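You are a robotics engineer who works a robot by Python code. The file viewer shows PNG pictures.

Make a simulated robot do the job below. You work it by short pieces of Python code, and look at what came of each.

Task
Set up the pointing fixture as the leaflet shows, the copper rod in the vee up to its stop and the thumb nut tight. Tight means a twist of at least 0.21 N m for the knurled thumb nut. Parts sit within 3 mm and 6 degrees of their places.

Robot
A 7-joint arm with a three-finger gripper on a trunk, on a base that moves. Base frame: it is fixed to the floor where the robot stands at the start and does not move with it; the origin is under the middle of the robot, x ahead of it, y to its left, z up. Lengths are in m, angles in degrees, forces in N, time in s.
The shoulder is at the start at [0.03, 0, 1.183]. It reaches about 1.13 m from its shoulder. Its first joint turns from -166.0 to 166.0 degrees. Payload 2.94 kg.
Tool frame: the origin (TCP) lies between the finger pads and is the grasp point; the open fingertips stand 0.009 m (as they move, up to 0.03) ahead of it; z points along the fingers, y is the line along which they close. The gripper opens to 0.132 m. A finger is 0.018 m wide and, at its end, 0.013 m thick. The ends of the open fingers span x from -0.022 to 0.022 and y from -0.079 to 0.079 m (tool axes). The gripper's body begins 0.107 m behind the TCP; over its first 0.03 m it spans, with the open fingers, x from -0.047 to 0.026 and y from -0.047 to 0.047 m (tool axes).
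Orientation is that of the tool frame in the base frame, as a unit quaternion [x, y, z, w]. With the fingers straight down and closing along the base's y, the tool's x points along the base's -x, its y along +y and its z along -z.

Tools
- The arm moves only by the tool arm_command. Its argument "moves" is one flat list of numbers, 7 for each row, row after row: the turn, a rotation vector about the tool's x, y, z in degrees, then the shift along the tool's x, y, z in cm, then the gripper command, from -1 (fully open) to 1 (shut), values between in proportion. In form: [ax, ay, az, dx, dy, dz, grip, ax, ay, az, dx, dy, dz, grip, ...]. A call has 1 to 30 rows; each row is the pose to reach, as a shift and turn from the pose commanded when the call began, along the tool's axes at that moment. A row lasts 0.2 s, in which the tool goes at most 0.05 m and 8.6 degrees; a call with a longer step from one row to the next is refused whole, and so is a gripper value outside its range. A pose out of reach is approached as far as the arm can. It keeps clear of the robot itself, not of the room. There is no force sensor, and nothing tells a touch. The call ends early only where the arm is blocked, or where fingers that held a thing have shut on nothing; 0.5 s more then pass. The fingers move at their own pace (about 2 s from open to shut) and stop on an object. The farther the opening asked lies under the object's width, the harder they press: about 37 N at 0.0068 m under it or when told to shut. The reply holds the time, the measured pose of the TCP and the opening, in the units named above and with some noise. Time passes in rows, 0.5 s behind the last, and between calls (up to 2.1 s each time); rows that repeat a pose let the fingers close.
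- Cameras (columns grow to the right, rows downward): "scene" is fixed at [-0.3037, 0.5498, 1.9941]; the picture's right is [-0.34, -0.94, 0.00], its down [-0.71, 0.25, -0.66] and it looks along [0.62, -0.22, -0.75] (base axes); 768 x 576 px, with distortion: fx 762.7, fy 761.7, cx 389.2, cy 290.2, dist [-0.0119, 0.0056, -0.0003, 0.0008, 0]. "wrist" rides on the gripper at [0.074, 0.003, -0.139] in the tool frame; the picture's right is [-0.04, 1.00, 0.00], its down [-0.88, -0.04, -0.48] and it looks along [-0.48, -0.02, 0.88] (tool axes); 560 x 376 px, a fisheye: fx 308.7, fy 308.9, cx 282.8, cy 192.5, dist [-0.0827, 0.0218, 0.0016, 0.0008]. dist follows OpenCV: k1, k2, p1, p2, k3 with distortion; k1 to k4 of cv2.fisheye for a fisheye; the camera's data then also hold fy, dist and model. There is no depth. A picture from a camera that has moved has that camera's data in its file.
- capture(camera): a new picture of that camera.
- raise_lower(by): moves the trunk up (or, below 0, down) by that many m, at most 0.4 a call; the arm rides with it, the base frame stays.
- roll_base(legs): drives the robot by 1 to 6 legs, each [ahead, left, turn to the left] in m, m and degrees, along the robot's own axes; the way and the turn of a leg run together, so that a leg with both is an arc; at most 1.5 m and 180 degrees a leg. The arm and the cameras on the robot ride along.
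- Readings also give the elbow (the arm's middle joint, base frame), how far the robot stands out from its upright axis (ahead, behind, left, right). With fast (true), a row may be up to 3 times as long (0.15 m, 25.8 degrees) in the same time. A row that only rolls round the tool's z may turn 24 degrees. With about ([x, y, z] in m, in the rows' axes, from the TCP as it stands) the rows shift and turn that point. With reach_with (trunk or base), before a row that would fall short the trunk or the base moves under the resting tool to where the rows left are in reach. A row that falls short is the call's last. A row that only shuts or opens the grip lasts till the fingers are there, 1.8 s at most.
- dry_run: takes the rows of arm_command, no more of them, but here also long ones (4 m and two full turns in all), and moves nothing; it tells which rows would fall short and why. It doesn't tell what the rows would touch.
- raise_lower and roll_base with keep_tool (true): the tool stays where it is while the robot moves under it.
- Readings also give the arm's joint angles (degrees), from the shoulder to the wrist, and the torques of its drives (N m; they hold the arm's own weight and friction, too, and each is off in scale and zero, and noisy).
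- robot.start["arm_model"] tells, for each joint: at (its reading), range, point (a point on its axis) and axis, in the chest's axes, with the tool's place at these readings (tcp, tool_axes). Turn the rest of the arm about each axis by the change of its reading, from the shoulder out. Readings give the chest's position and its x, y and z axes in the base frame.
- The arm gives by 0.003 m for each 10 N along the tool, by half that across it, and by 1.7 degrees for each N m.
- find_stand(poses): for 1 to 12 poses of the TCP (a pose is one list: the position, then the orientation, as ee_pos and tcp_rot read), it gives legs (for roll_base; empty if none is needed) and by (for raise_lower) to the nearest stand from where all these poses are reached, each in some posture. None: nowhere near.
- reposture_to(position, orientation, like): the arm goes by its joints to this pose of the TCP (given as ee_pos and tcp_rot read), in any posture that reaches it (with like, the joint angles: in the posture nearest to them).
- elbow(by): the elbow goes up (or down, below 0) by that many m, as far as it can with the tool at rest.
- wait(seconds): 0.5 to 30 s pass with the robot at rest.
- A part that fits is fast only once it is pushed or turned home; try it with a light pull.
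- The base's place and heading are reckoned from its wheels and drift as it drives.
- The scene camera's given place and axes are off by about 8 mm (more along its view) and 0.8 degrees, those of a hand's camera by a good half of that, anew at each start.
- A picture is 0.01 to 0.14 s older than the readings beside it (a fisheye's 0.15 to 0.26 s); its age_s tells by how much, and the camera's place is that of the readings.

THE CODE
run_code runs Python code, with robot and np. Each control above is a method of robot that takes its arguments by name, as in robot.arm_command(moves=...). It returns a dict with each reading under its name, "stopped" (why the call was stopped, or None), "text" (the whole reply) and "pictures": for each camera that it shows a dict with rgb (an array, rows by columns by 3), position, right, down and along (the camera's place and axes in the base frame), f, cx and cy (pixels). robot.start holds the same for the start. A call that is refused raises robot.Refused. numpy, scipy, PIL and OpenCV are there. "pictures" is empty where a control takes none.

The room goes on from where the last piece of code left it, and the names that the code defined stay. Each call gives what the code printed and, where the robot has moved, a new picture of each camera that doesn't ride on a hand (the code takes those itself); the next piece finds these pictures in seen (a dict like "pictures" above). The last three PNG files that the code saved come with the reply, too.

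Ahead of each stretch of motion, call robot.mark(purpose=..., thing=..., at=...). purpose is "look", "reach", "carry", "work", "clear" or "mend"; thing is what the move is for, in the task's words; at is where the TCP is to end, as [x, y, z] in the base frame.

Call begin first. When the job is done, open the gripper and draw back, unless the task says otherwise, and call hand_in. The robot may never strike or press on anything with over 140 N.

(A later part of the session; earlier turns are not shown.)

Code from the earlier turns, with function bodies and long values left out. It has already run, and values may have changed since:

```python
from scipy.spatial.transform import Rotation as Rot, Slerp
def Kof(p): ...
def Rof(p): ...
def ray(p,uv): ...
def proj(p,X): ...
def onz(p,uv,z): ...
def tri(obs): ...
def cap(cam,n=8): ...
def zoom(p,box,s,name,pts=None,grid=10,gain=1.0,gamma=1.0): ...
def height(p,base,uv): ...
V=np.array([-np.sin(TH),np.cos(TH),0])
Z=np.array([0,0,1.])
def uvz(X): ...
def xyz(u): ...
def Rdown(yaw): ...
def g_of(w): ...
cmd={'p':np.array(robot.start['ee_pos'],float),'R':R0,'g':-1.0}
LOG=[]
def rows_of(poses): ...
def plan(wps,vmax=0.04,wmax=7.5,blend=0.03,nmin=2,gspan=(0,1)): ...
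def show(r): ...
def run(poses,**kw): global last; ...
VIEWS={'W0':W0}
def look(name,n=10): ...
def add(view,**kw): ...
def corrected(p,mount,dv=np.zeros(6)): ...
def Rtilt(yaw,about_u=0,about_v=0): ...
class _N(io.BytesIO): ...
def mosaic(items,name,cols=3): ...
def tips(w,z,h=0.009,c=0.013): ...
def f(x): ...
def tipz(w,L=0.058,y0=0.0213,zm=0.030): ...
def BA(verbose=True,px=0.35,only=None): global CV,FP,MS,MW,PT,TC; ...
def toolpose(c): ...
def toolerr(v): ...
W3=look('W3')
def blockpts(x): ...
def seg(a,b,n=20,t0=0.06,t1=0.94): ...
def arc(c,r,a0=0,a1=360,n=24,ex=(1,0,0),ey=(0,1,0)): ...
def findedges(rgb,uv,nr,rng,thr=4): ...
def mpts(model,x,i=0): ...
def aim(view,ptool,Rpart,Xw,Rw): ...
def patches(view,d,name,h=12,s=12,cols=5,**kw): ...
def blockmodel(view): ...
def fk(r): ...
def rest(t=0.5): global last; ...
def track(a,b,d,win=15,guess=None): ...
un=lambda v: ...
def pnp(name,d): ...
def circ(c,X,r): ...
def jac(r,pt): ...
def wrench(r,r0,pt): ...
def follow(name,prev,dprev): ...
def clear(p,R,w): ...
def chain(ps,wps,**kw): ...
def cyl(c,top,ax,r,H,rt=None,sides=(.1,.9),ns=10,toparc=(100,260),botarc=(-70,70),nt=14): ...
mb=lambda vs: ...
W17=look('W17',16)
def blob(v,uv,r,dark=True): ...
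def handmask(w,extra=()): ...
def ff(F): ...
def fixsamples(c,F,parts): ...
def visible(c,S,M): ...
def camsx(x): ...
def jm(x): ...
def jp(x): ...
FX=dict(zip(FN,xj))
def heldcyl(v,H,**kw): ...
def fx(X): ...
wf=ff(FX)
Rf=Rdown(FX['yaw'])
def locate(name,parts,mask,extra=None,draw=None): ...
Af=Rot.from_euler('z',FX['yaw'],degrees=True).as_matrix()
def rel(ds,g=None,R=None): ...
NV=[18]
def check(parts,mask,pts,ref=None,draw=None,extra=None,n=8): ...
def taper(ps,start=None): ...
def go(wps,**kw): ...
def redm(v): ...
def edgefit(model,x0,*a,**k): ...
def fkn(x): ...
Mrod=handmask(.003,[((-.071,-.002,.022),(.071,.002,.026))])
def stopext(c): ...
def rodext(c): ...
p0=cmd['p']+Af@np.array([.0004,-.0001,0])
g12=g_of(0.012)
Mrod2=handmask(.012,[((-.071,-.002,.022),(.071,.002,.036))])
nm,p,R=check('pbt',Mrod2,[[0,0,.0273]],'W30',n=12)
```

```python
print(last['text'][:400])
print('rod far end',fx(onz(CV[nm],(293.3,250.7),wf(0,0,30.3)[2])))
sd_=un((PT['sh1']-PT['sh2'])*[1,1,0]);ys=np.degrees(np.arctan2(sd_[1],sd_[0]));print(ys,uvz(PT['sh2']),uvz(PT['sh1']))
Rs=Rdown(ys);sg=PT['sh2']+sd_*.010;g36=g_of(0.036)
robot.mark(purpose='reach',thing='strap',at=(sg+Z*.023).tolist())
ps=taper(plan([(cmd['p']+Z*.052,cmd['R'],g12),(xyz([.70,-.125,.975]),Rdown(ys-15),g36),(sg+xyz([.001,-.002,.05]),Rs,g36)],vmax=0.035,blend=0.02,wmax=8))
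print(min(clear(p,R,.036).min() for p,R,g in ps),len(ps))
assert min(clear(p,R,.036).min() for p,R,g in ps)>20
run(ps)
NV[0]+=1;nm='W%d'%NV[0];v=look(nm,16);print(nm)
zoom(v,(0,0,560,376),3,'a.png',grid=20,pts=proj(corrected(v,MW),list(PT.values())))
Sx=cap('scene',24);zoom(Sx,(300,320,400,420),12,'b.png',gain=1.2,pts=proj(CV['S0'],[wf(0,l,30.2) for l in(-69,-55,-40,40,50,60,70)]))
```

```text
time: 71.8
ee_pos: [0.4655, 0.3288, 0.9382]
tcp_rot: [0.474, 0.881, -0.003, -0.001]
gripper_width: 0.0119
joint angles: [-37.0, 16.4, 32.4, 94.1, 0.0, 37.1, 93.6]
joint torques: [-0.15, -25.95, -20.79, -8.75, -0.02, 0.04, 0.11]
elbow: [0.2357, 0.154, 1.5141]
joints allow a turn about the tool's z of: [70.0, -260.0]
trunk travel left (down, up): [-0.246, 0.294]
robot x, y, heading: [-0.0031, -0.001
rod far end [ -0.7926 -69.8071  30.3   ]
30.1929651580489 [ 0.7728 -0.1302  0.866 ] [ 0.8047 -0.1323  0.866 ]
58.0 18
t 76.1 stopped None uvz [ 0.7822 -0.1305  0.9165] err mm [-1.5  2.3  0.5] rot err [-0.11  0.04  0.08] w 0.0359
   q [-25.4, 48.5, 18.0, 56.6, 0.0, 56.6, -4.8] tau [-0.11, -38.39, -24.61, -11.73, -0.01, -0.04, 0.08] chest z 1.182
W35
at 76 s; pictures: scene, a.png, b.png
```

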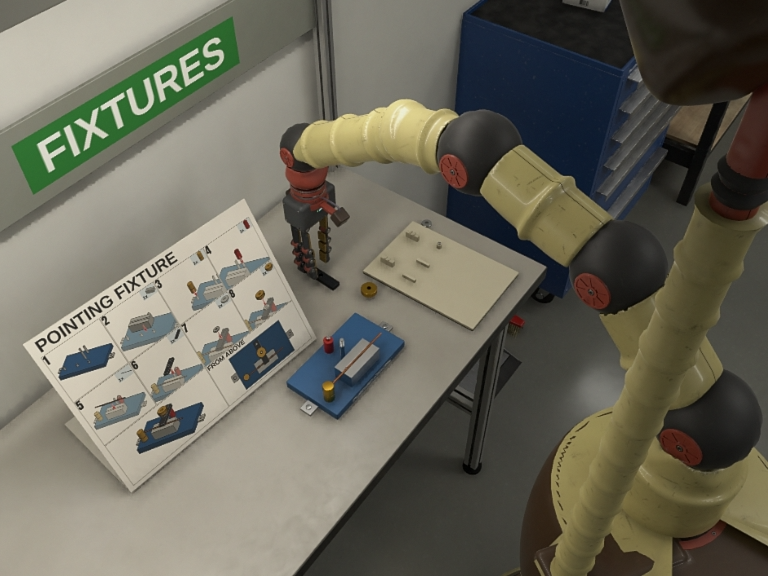

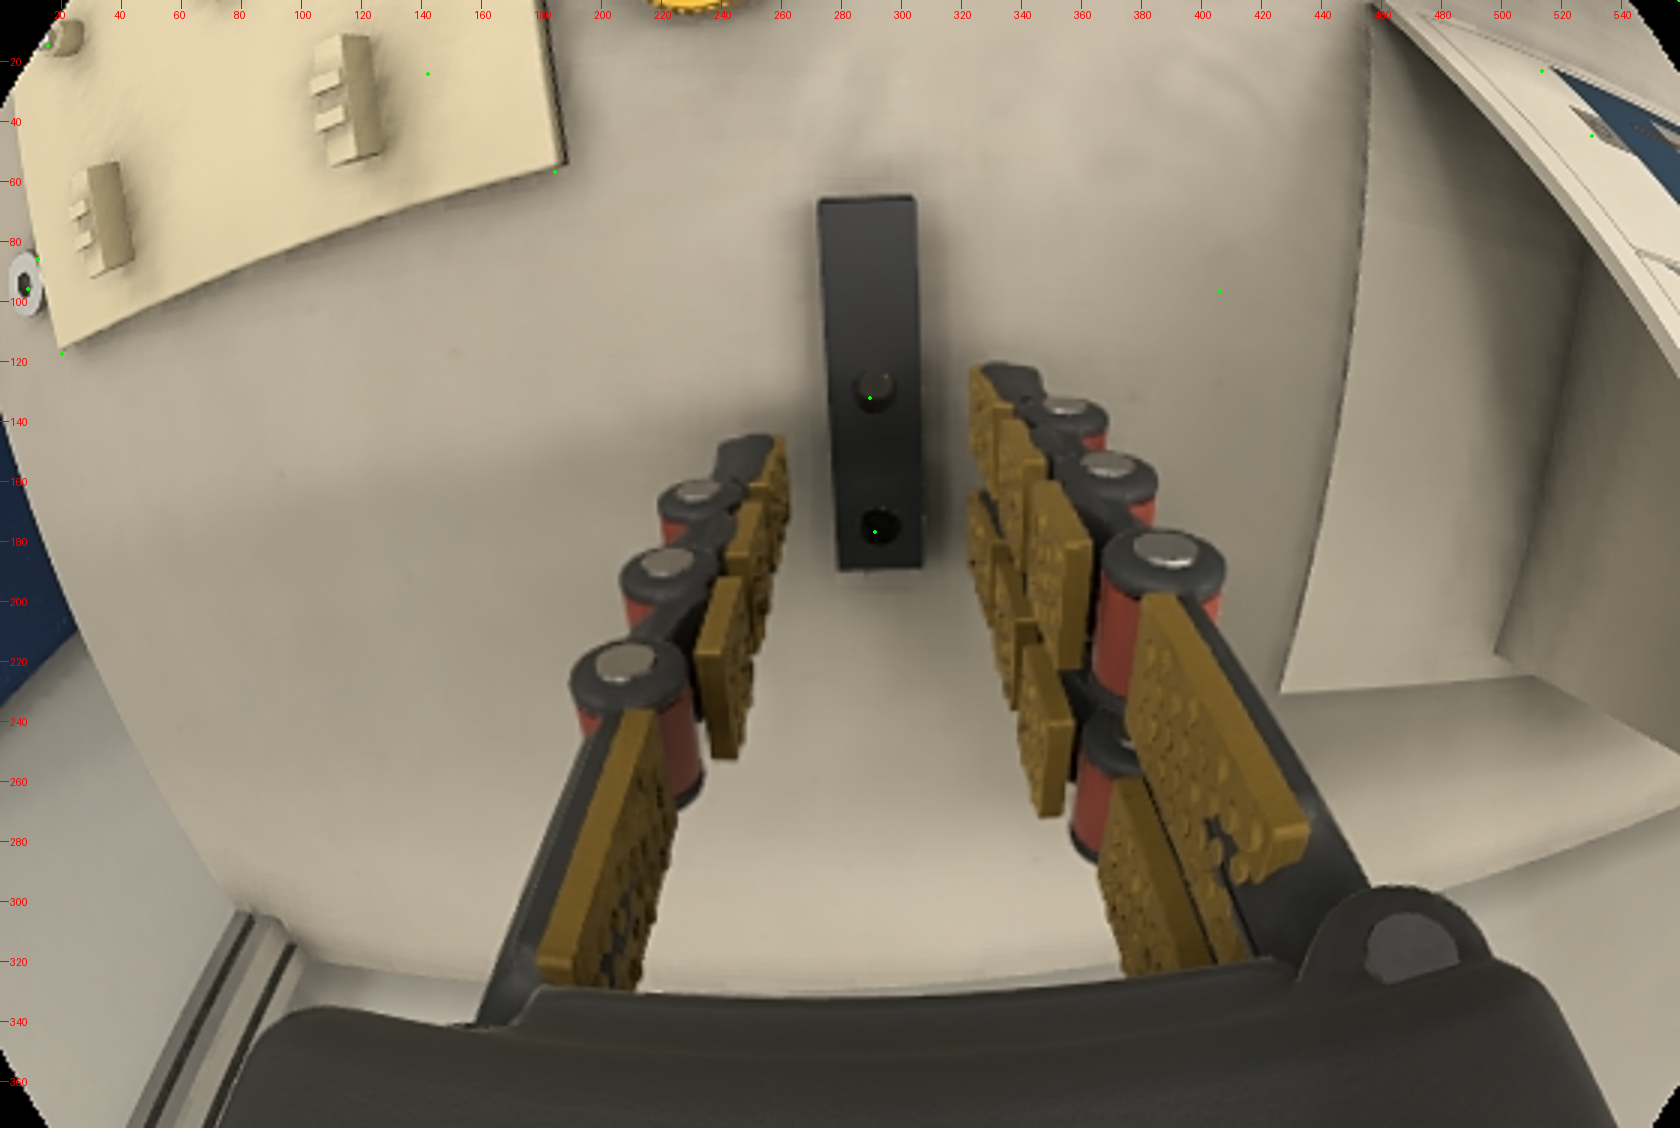

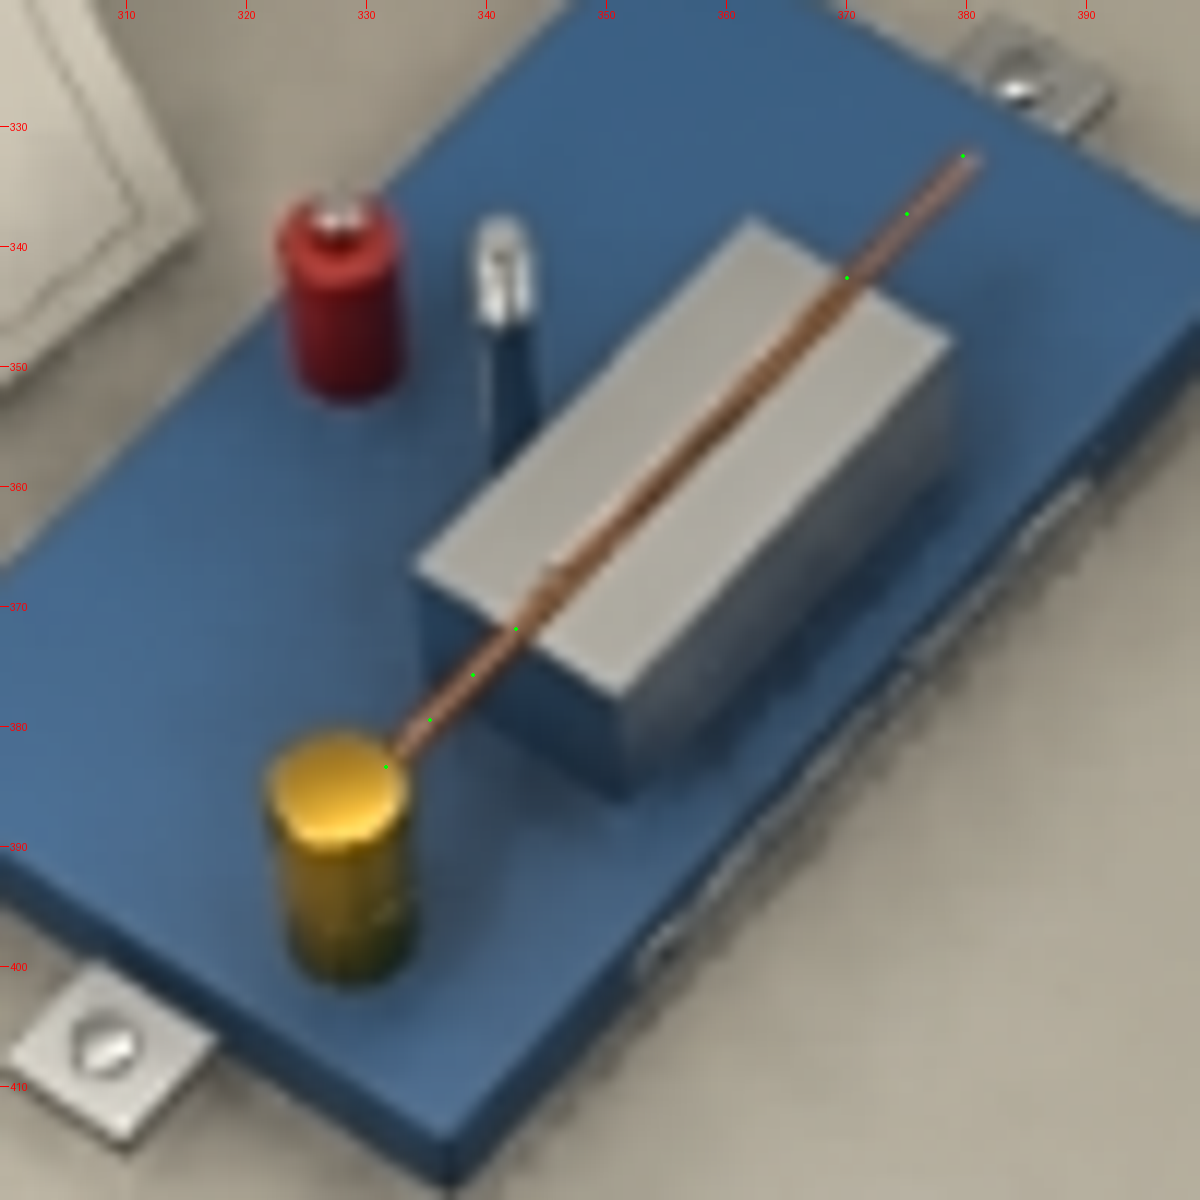

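```python
W35=VIEWS['W35']
d35=dict(sh2=(291,130),sh1=(292.9,175.3),tray_far_l=(185.4,55.3),tray_far_r=(19.6,115.6),washer=(8,94.3),leafcorner=(515.5,22))
p,R=pnp('W35',d35)
def strapS(c,O,Rm,x,holes=True):
    a,b,w,t,hr,hd=np.array(x)*.001;P=lambda f,l,z:O+Rm@np.array([f,l,z]);cl=Rm.T@(c['position']-O)
    zs=[-t if cl[0]<-a else 0,-t if cl[0]>b else 0,-t if cl[1]<-w else 0,-t if cl[1]>w else 0]
    S=[seg(P(-a,-w,zs[0]),P(-a,w,zs[0]),8,.15,.85),seg(P(b,-w,zs[1]),P(b,w,zs[1]),8,.15,.85),seg(P(-a,-w,zs[2]),P(b,-w,zs[2]),20),seg(P(-a,w,zs[3]),P(b,w,zs[3]),20)]
    if holes: S+=[arc(P(0,0,0),hr,n=16,ex=Rm[:,0],ey=Rm[:,1]),arc(P(hd,0,0),hr,n=16,ex=Rm[:,0],ey=Rm[:,1])]
    return np.concatenate(S)
svs=['W35','W15','W3','W4','W17','S0']
ms=lambda x:[(CV[v],VIEWS[v]['rgb'],strapS(CV[v],xyz(x[:3]*.001),Rot.from_euler('z',x[3],degrees=True).as_matrix(),x[4:],v in('W35','W15'))) for v in svs]
xst=edgefit(ms,[772.8,-130.2,866,30.2,42,43,10.2,8,4.5,32],thr=2.5)
print(R.inv().apply(xyz(xst[:3]*.001)-p))
mosaic([(W35,(250,55,330,200),6,dict(pts=mpts(ms,xst,0),gamma=.6)),(W3,(470,240,530,310),8,dict(pts=mpts(ms,xst,2),gamma=.6)),(W17,(95,260,155,330),8,dict(pts=mpts(ms,xst,4),gamma=.6))],'a.png')
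```

```text
pnp dv [ 1.82 -0.31 -1.28] [ 0.04 -0.04  0.05] res {'sh2': 0.4, 'sh1': 0.3, 'tray_far_l': 0.9, 'tray_far_r': 0.4, 'washer': 0.3, 'leafcorner': 0.1}
W35 true-cmd mm [-0.29  2.1   0.23] deg [-0.01  0.18  0.05]
fit [ 772.92 -130.16  865.93   30.24   41.94   42.99    9.96    9.3     4.58   32.01] sd [0.11 0.04 0.13 0.09 0.16 0.16 0.05 0.19 0.06 0.15] n 394 med px 0.1
[ 0.0104 -0.0001  0.0503]
at 76 s; pictures: a.png
```

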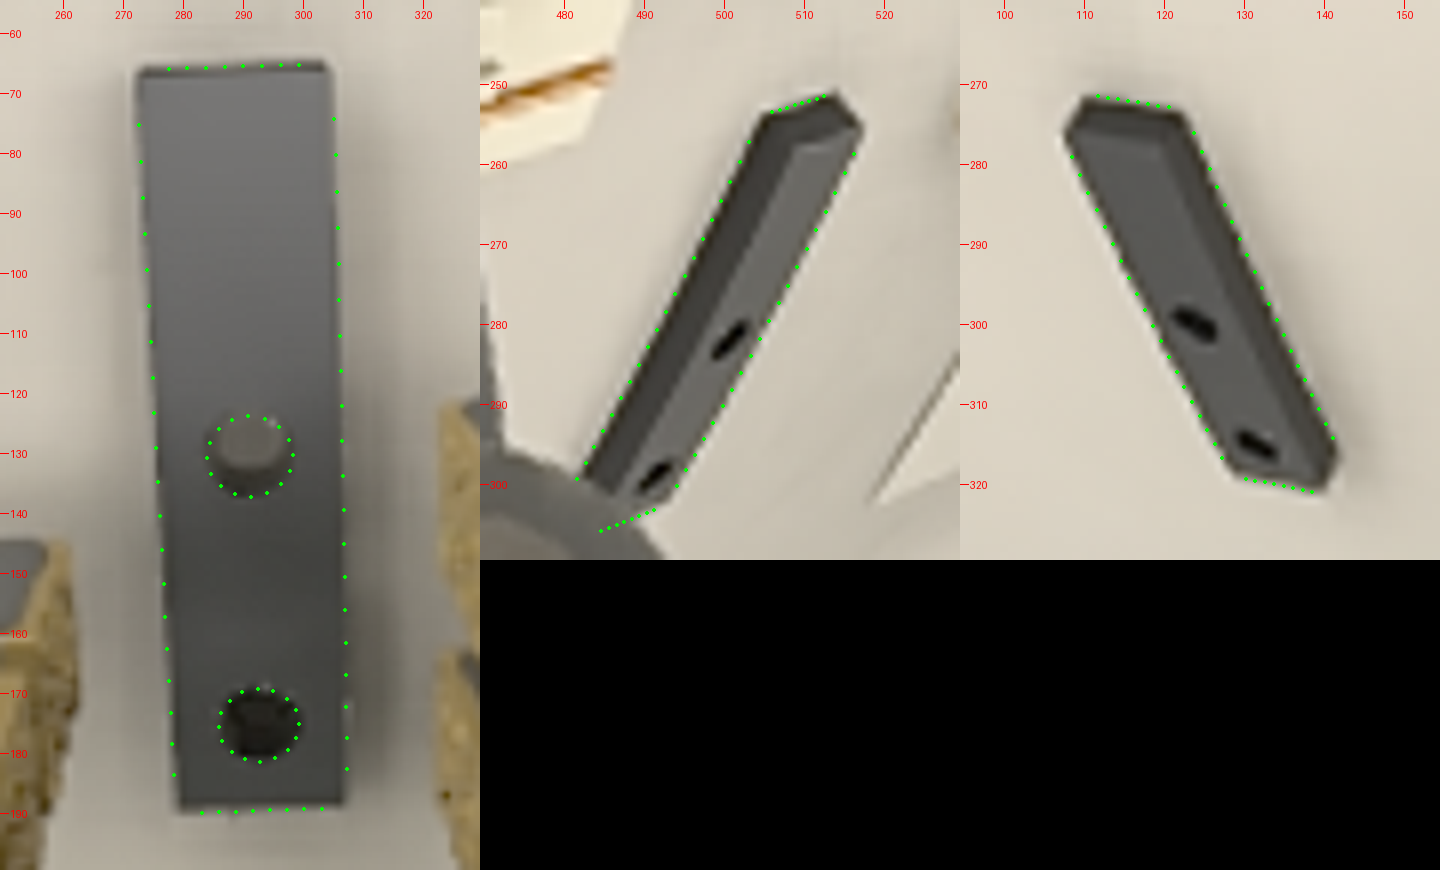

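```python
pg=cmd['p']-Z*.0268
ps=plan([(pg,Rs,g36)],vmax=0.014)
run(ps+[(pg,Rs,g_of(0.009))]);gst=cmd['g']
NV[0]+=1;nm='W%d'%NV[0];v=look(nm,12);print(nm);wrench(LOG[-1][1],W35['r'],pg-Z*.03)
Rts=Rot.from_matrix(np.diag([-1,1,-1.]))
def hs(v): return lambda x:[(TC,v['rgb'],strapS(TC,x[:3]*.001,(Rot.from_rotvec(x[3:6],degrees=True)*Rts).as_matrix(),xst[4:]))]
xh=edgefit(hs(v),[10.4,0,23.4,0,0,0],lambda x:[x[3]/.5,x[4]/.5],thr=2.5)
zoom(v,(240,50,350,230),7,'a.png',pts=mpts(hs(v),xh),gamma=.7)
```

```text
t 78.3 stopped None uvz [ 0.7825 -0.1301  0.8892] err mm [-1.2  2.7  0. ] rot err [-0.07  0.15  0.08] w 0.0202
   q [-25.4, 50.4, 18.6, 55.9, -0.1, 54.9, -4.8] tau [0.22, -38.31, -24.81, -11.36, -0.02, 0.01, 0.16] chest z 1.182
W36
F uvz [ 0.5  0.2 -0.1] M [-0.01  0.07  0.08]
fit [ 9.68 -0.14 22.58  0.02  0.11  0.2 ] sd [0.15 0.05 0.39 0.49 0.4  0.12] n 85 med px 0.22
at 78 s; pictures: scene, a.png
```

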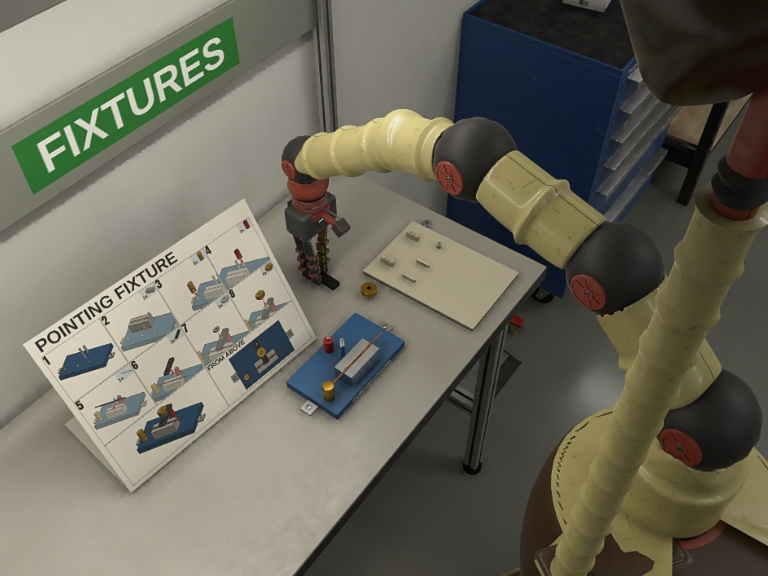

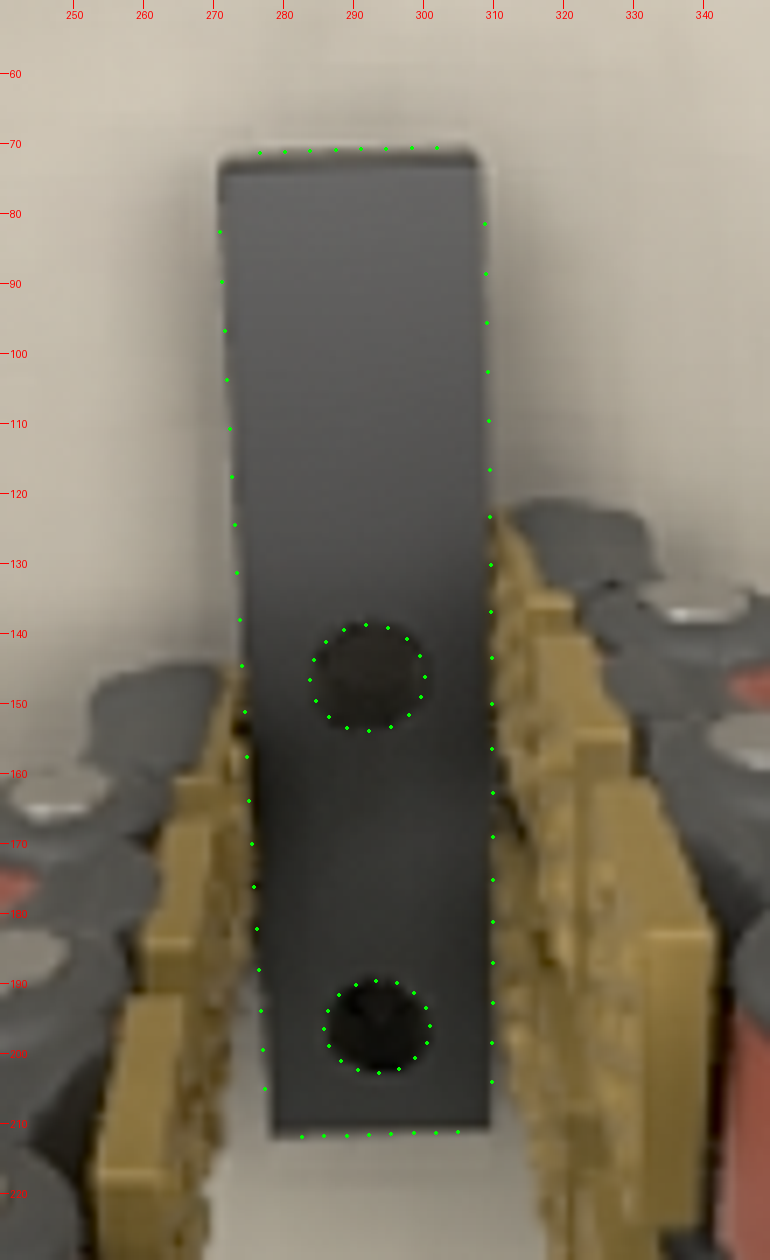

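```python
hst=np.array([.0096,-.00014,.0326]);hst2=np.array([-.0224,-.00025,.0326])
robot.mark(purpose='carry',thing='strap',at=(wf(33.8,0,32)-Rf.apply(hst)).tolist())
OFF=xyz([-.0009,.0023,.0009]);Rc=Rot.from_rotvec(-.25*V,degrees=True)*Rdown(FX['yaw']+.08)
ph=wf(33.8,0,62)-Rf.apply(hst)-OFF
ps=taper(plan([(cmd['p']+xyz([-.005,0,.06]),Rs,gst),(xyz([.635,-.07,.995]),Rc,gst),(ph+xyz([0,-.003,.022]),Rc,gst),(ph,Rc,gst)],vmax=0.033,blend=0.035))
print(min(clear(p,R,.02).min() for p,R,g in ps));assert min(clear(p,R,.02).min() for p,R,g in ps)>20
run(ps)
Mst=handmask(.02,[((-.034,-.01,.022),(.052,.01,.033))])
nm,p,R=check('pb',Mst,[hst,hst2],draw='a.png',n=12)
xh=edgefit(hs(VIEWS[nm]),xh,lambda x:[x[3]/.5,x[4]/.5],thr=2.5)
zoom(VIEWS[nm],(240,50,450,230),7,'b.png',gamma=.7)
```

```text
52.0
t 81.4 stopped None uvz [0.6146 0.0106 0.969 ] err mm [-0.4  1.2  1.6] rot err [-0.07  0.03  0.12] w 0.0202
   q [-36.7, 18.9, 29.7, 87.9, -0.1, 43.0, 3.0] tau [-0.28, -27.72, -22.31, -10.16, 0.05, 0.04, 0.11] chest z 1.1817
fit [-0.29  0.79  0.96  1.32  0.06  0.03] sd [0.19 0.27 0.11 0.94 0.74 0.49] n 110 med px 0.18
W37 true-cmd mm [0.12 2.44 1.2 ] deg [-0.02  0.12  0.01]
  point [34.89  0.12 62.28]
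  point [66.89  0.06 62.35]
fit [ 8.72 -0.16 24.51  0.   -0.31  0.05] sd [0.12 0.05 0.39 0.49 0.49 0.12] n 81 med px 0.2
at 81 s; pictures: scene, a.png, b.png
```

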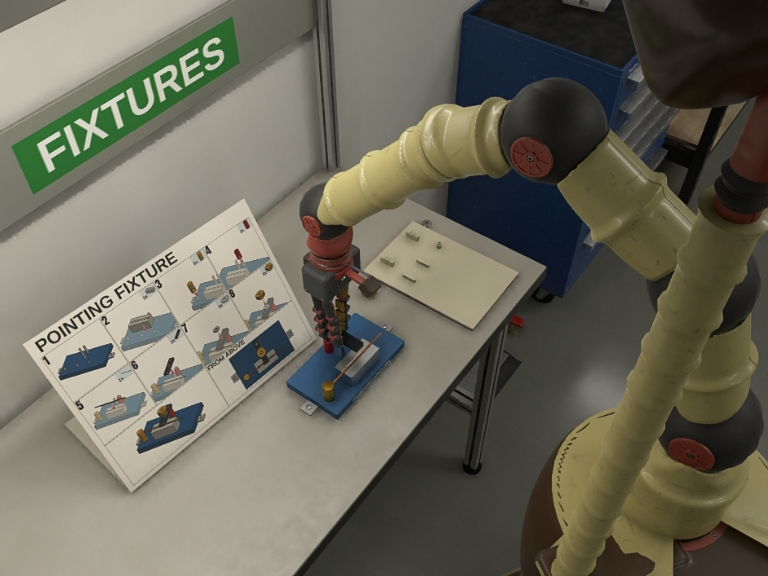

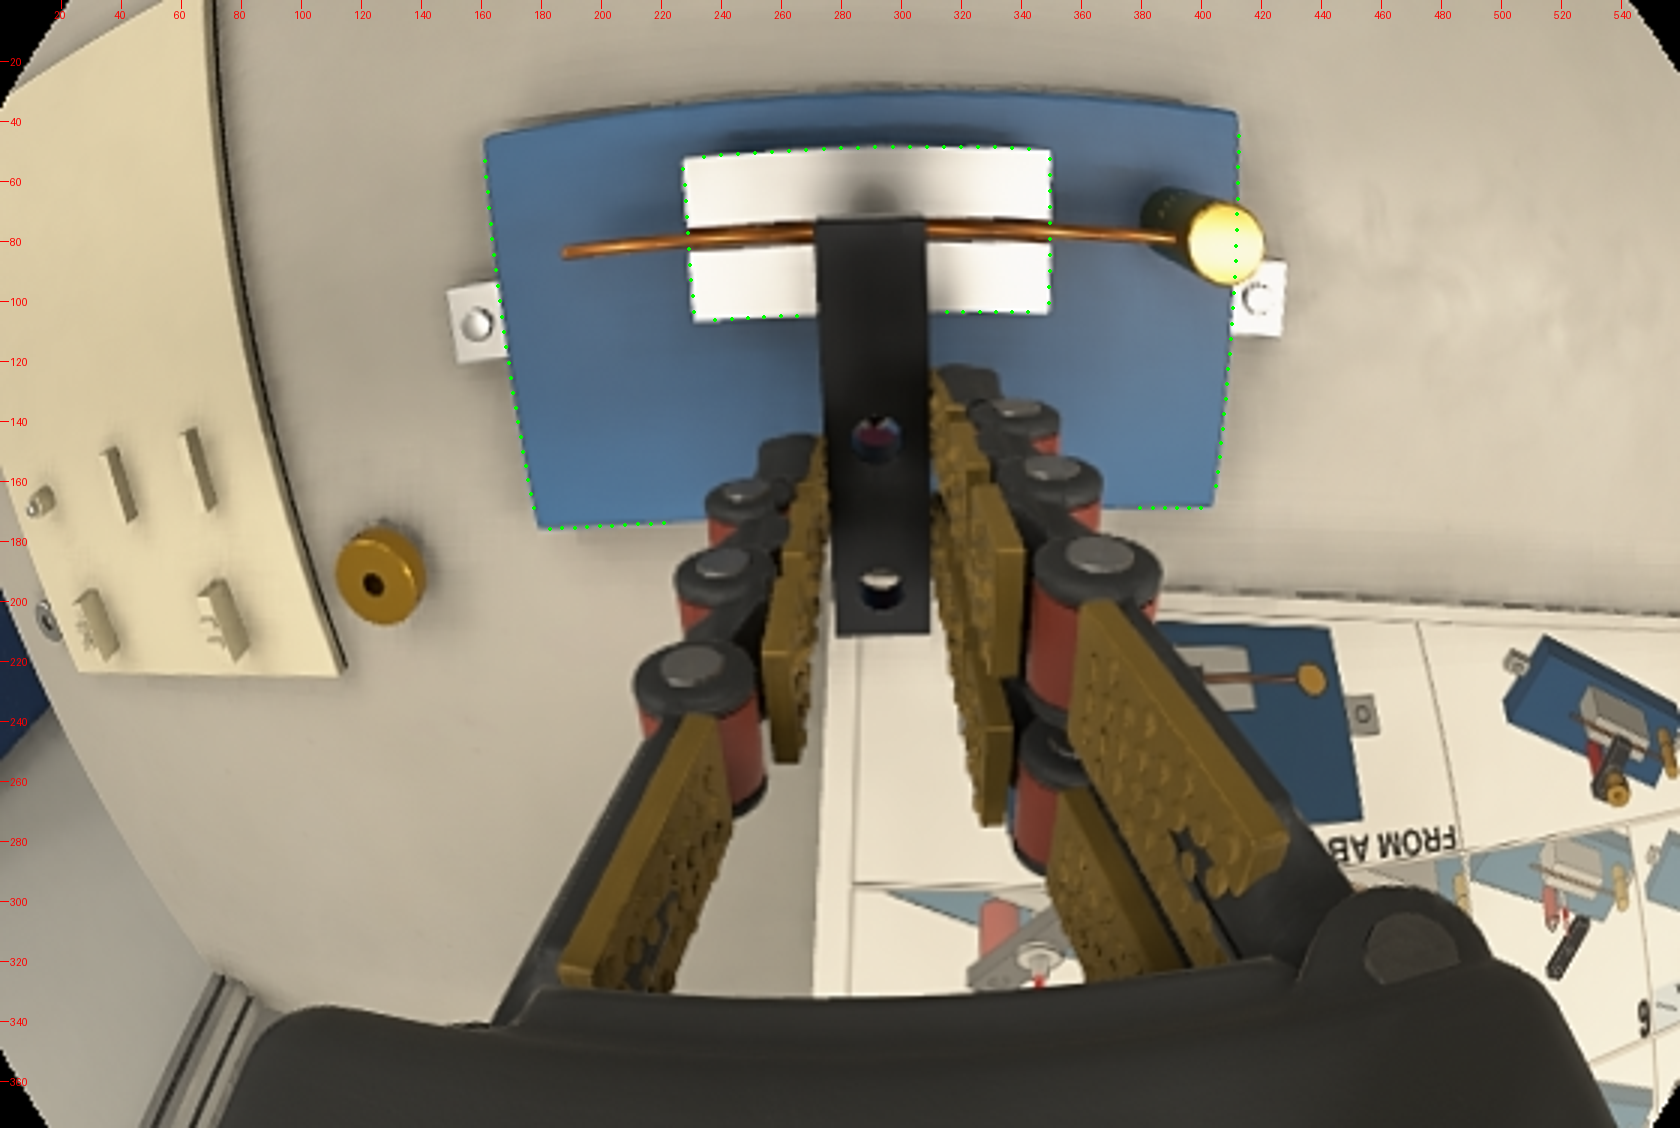

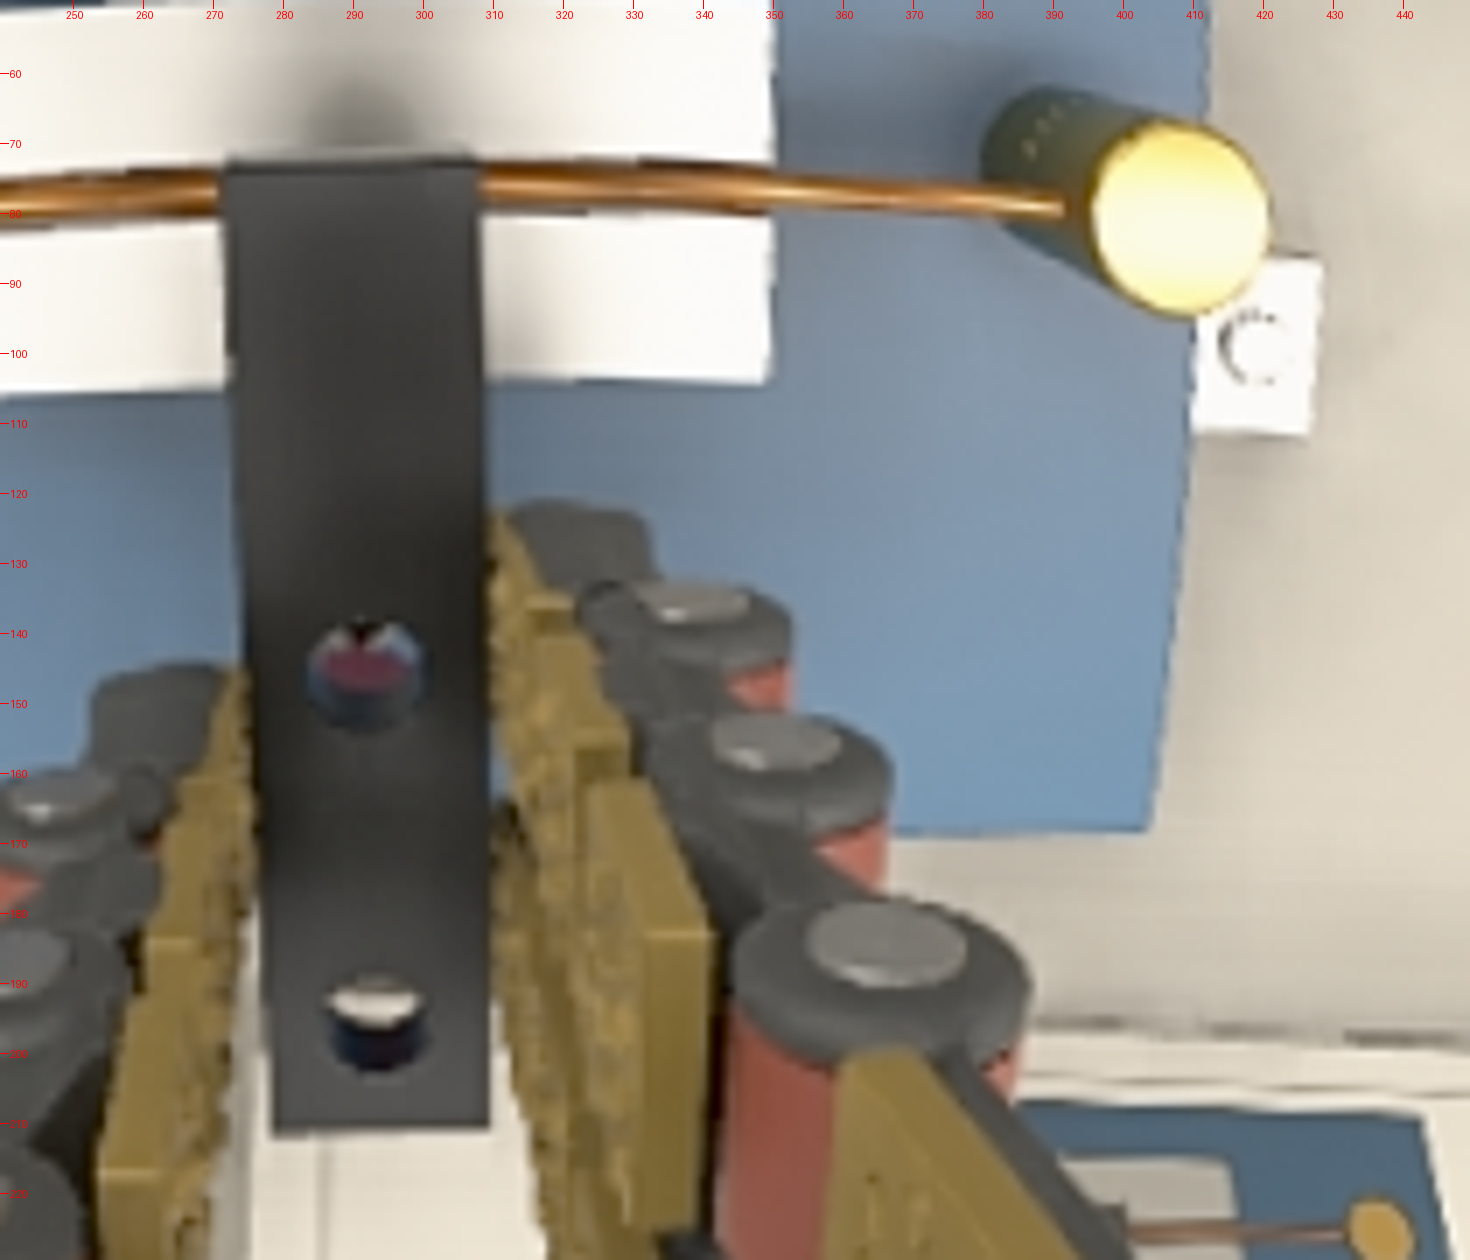

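```python
hst=np.array([.00945,-.00015,.0329]);hst2=np.array([-.02255,-.00022,.0329])
rel([(-.3,0,-1.3),(-.55,0,-2.8),(-.6,0,-3.6),(-.6,0,-3.8)])
nm,p,R=check('pb',Mst,[hst,hst2],n=12)
```

```text
t 82.5 stopped None uvz [0.612  0.0111 0.9629] err mm [-2.4  1.7 -0.7] rot err [-0.07  0.03  0.12] w 0.0202
   q [-36.7, 19.0, 30.0, 88.0, -0.1, 42.5, 3.0] tau [0.29, -28.79, -21.67, -9.93, 0.06, 0.1, 0.08] chest z 1.1817
fit [ 0.56  0.9   0.72  0.42 -0.17 -0.64] sd [0.19 0.2  0.1  0.71 0.75 0.53] n 111 med px 0.12
W38 true-cmd mm [-0.57  2.53  0.03] deg [-0.04  0.13  0.02]
  point [33.75  0.18 57.01]
  point [65.75  0.17 57.08]
at 83 s; pictures: scene
```

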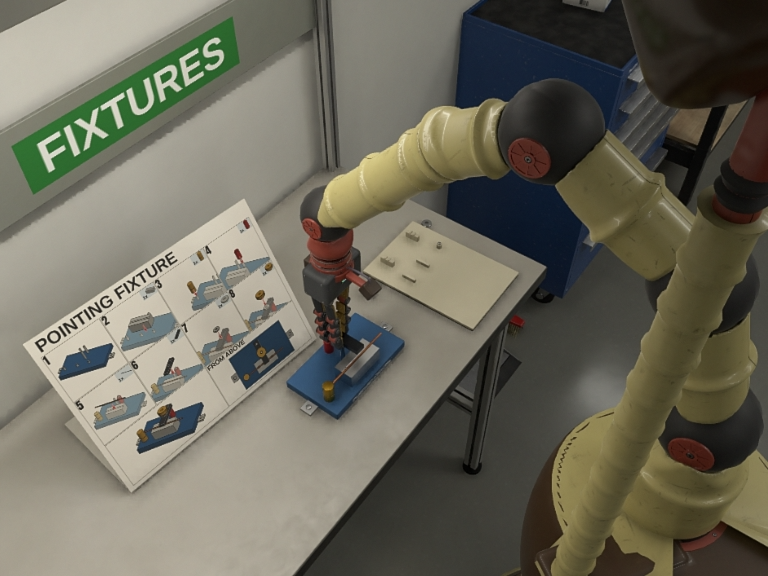

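```python
rel([(.1,0,-1),(.15,0,-2.5),(.15,0,-4),(.15,0,-5)])
nm,p,R=check('pb',Mst,[hst,hst2],'W38')
if fx(p+R.apply(hst))[2]<53.3:
    rel([(0,0,-2),(0,0,-6),(0,0,-10),(0,0,-12.5),(0,0,-14),(0,0,-15.5),(0,0,-17)])
    nm,p,R=check('pb',Mst,[hst,hst2],'W38')
zoom(VIEWS[nm],(240,50,450,230),7,'b.png',gamma=.7)
```

```text
t 83.6 stopped None uvz [0.6135 0.011  0.9594] err mm [-1.1  1.7  0.8] rot err [-0.03  0.14  0.01] w 0.0202
   q [-36.7, 19.4, 30.1, 87.9, -0.1, 42.1, 3.0] tau [-0.4, -28.29, -22.49, -9.3, -0.13, -0.04, 0.18] chest z 1.1817
fit [0.08 0.26 0.65 1.41 0.45 0.63] sd [0.2  0.24 0.1  0.89 0.81 0.55] n 111 med px 0.18
W39 true-cmd mm [-1.05  2.58  1.44] deg [-0.1   0.14  0.08]
  point [33.42  0.19 53.42]
  point [65.42  0.21 53.48]
F uvz [ 0.4 -0.1  0.2] M [0.32 0.24 0.08]
at 84 s; pictures: scene, b.png
```

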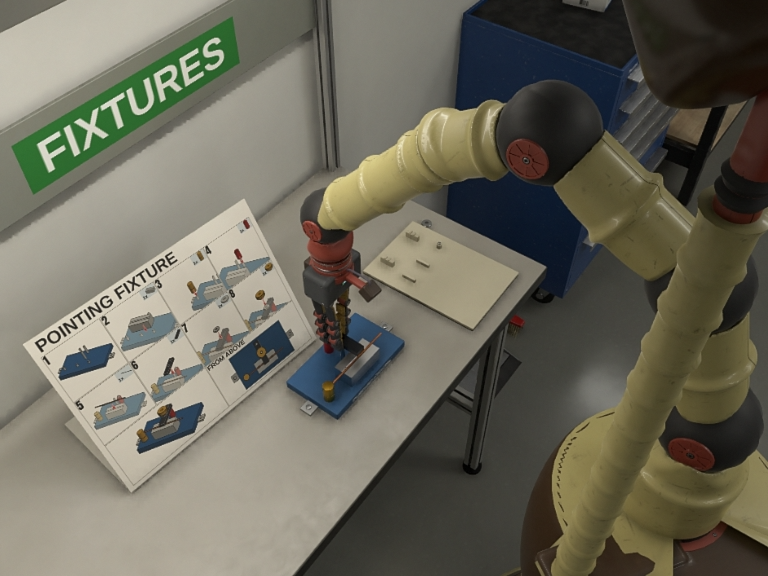

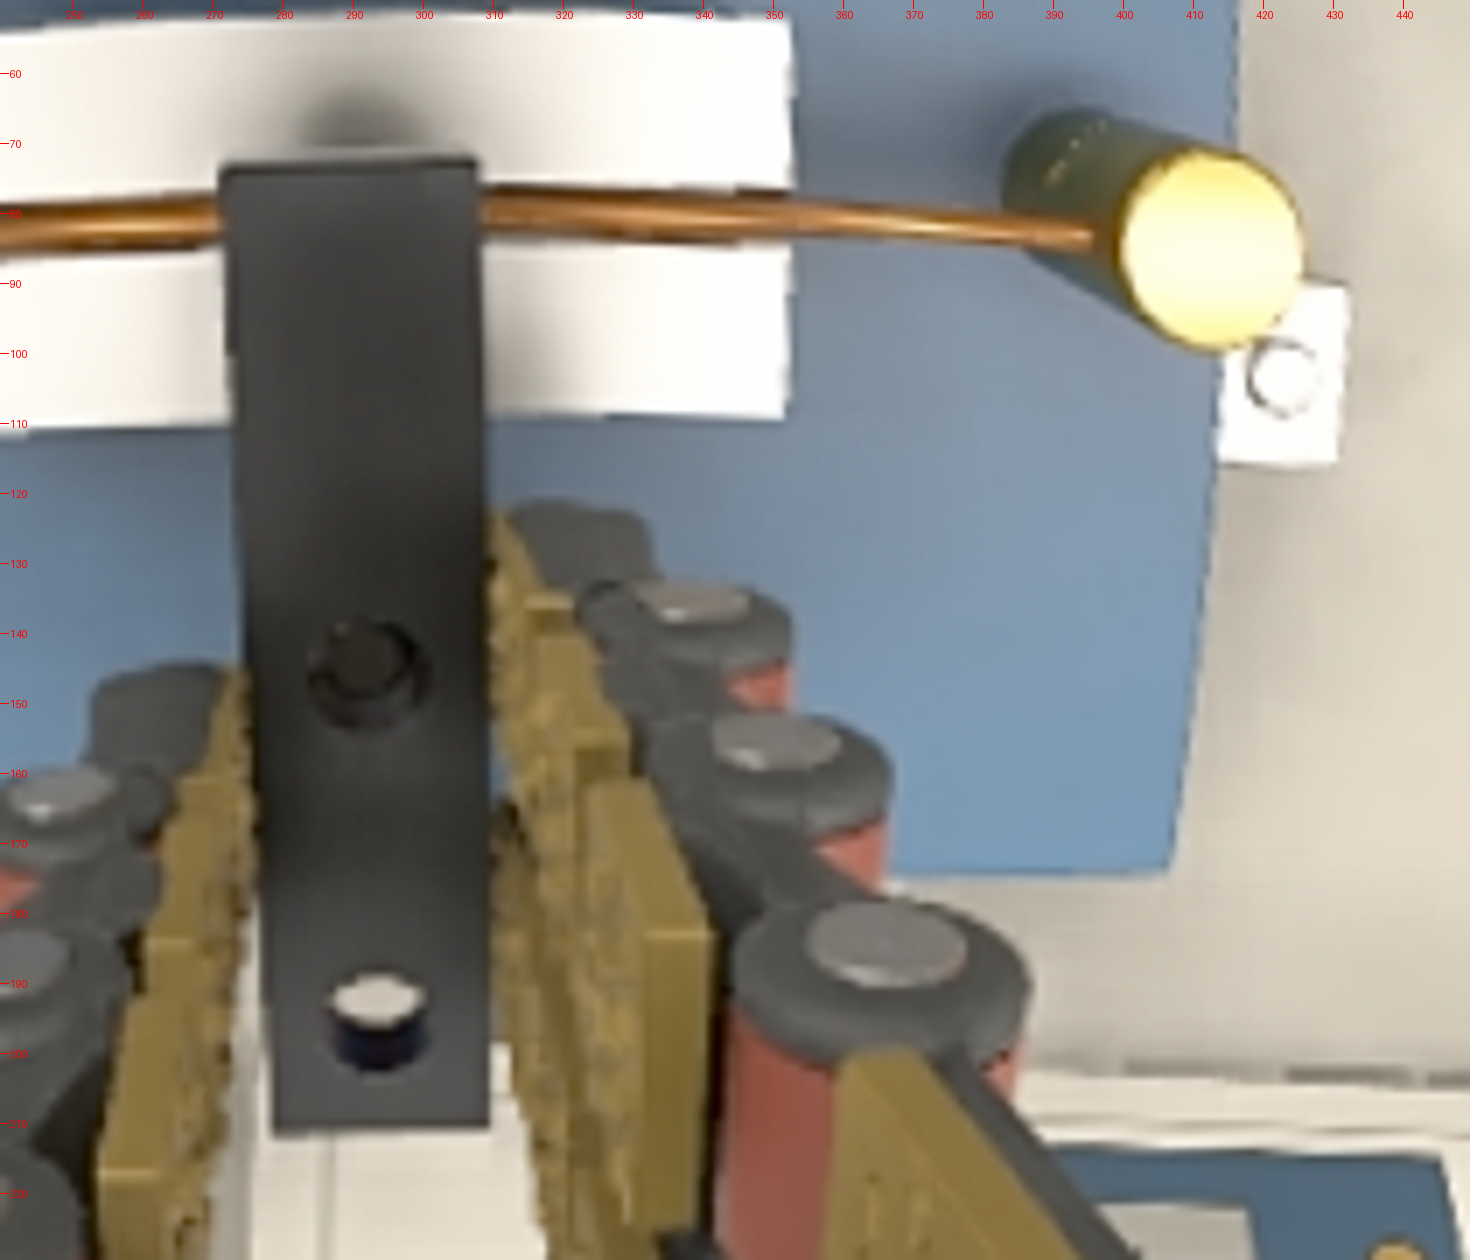

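```python
rel([(.2,0,-1.5),(.3,0,-4),(.3,0,-8),(.3,0,-11),(.3,0,-13.5),(.3,0,-15),(.3,0,-16.5),(.3,0,-17.8)])
nm,p,R=check('pb',Mst,[hst,hst2],'W38')
xh=edgefit(hs(VIEWS[nm]),xh,lambda x:[x[3]/.5,x[4]/.5],thr=2.5)
zoom(VIEWS[nm],(240,50,450,230),7,'b.png',gamma=.7)
```

```text
t 85.7 stopped None uvz [0.6134 0.0104 0.9407] err mm [-1.5  1.  -0.1] rot err [-0.07  0.03  0.01] w 0.0202
   q [-36.7, 20.7, 30.9, 87.5, -0.1, 40.4, 3.0] tau [-0.95, -28.55, -21.85, -9.09, -0.14, -0.07, 0.14] chest z 1.1817
fit [ 0.75  0.43  0.29  1.6  -0.87  1.41] sd [0.18 0.18 0.09 0.76 0.8  0.49] n 104 med px 0.12
W40 true-cmd mm [-0.55  2.04 -0.12] deg [-0.06  0.13  0.04]
  point [34.22 -0.32 34.06]
  point [66.22 -0.32 34.13]
F uvz [ 0.7 -0.6  0.7] M [0.42 0.34 0.03]
fit [ 8.75 -0.14 24.17  0.01  0.06  0.03] sd [0.14 0.05 0.38 0.49 0.41 0.12] n 78 med px 0.2
at 86 s; pictures: scene, b.png
```

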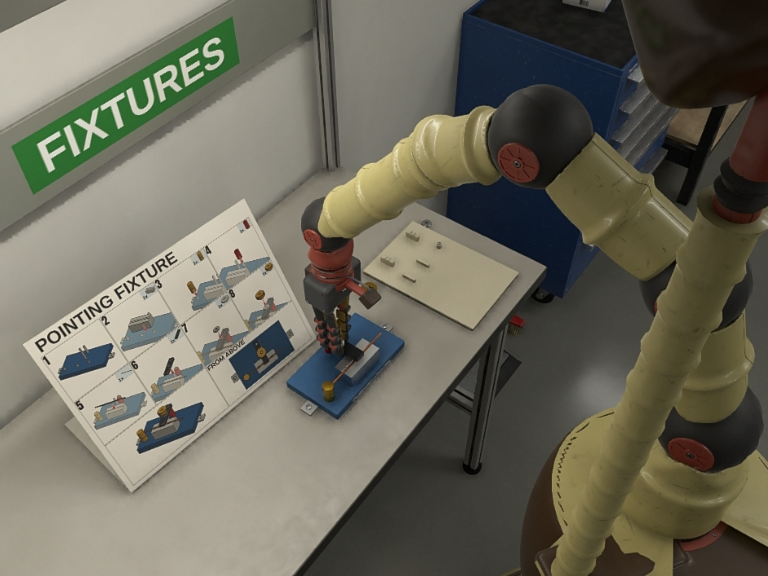

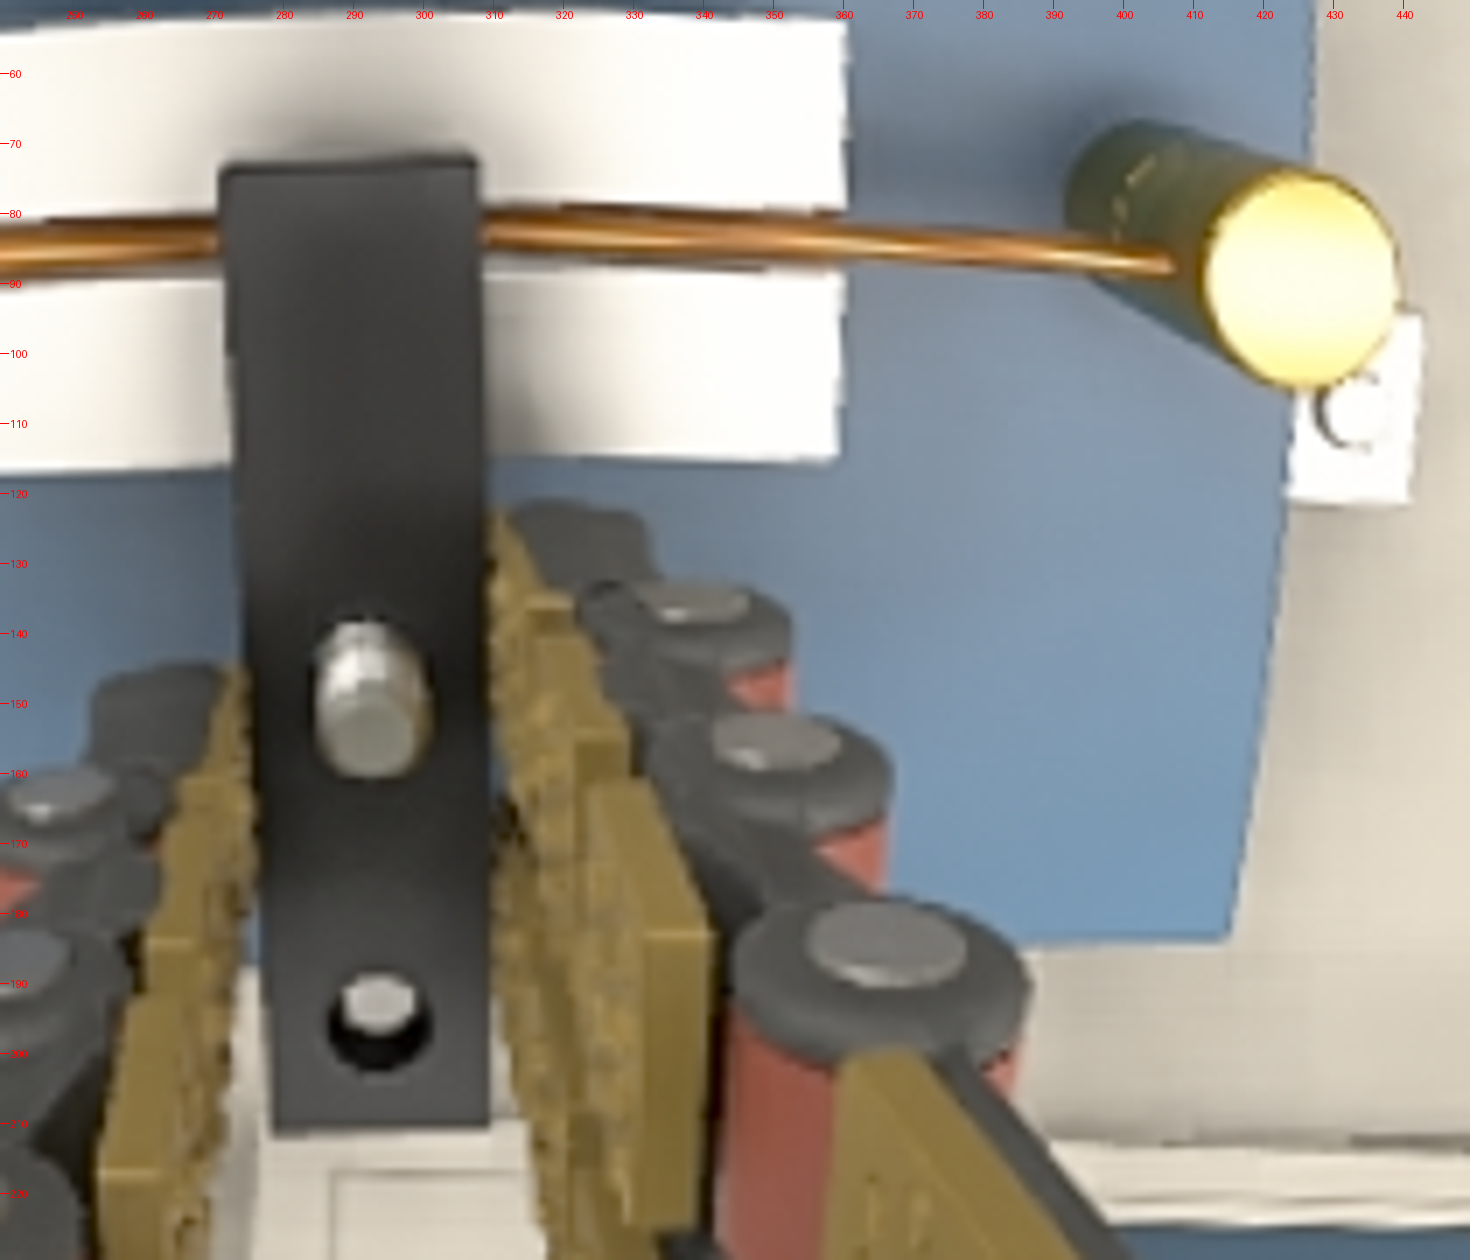

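```python
c=CV[nm]
for z in(30,30.5,31): print(z,fx(onz(c,(406.6,87.5),wf(0,0,z)[2])))
vs_=['W30','W34','W37','W40','W27']
xs=edgefit(lambda x:[(CV[v],VIEWS[v]['rgb'],arc(wf(x[0],x[1],x[2]),x[3]*.001,n=30)) for v in vs_],[0,81,37.6,9.5])
rel([(0,.1,-1.5),(-.1,.15,-3),(-.2,.15,-4.2),(-.2,.15,-4.6)])
nm,p,R=check('pb',Mst,[hst,hst2],'W38')
zoom(VIEWS[nm],(240,50,450,230),7,'b.png',gamma=.7)
```

```text
30 [ 0.951  71.1775 30.    ]
30.5 [ 0.8738 70.9708 30.5   ]
31 [ 0.7967 70.7642 31.    ]
Traceback (most recent call last):
  File "code70", line 5, in <module>
    xs=edgefit(lambda x:[(CV[v],VIEWS[v]['rgb'],arc(wf(x[0],x[1],x[2]),x[3]*.001,n=30)) for v in vs_],[0,81,37.6,9.5])
  File "code51", line 6, in edgefit
    return _edgefit(model,x0,*a,**k)
  File "code18", line 20, in edgefit
    for c,rgb,S in model(x):
                   ~~~~~^^^
  File "code70", line 5, in <lambda>
    xs=edgefit(lambda x:[(CV[v],VIEWS[v]['rgb'],arc(wf(x[0],x[1],x[2]),x[3]*.001,n=30)) for v in vs_],[0,81,37.6,9.5])
                          ~~^^^
KeyError: 'W27'
at 86 s; pictures: none, as the robot has not moved
```

```python
vs_=['W30','W34','W37','W40']
xs=edgefit(lambda x:[(CV[v],VIEWS[v]['rgb'],arc(wf(x[0],x[1],x[2]),x[3]*.001,n=30)) for v in vs_],[0,81,37.6,9.5])
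rel([(0,.1,-1.5),(-.1,.15,-3),(-.2,.15,-4.2),(-.2,.15,-4.6)])
nm,p,R=check('pb',Mst,[hst,hst2],'W38')
zoom(VIEWS[nm],(240,50,450,230),7,'b.png',gamma=.7)
```

```text
fit [ 0.14 80.8  38.83  9.31] sd [0.05 0.08 0.28 0.04] n 115 med px 0.28
t 86.7 stopped None uvz [0.6139 0.0109 0.9399] err mm [-0.8  1.3  3.7] rot err [-0.    0.25  0.01] w 0.0202
   q [-36.6, 21.0, 30.9, 87.4, 0.0, 40.3, 3.0] tau [-0.94, -27.47, -19.6, -8.38, -0.05, 0.03, 0.09] chest z 1.1817
fit [ 0.16  0.48 -0.31  1.07 -0.64  0.2 ] sd [0.18 0.19 0.1  0.75 0.8  0.45] n 103 med px 0.17
W41 true-cmd mm [-0.23  2.47  2.17] deg [-0.08  0.22 -0.02]
  point [34.28  0.26 31.76]
  point [66.28  0.22 31.78]
F uvz [ 0.9 -0.8  3.6] M [ 0.33  0.3  -0.01]
at 87 s; pictures: scene, b.png
```

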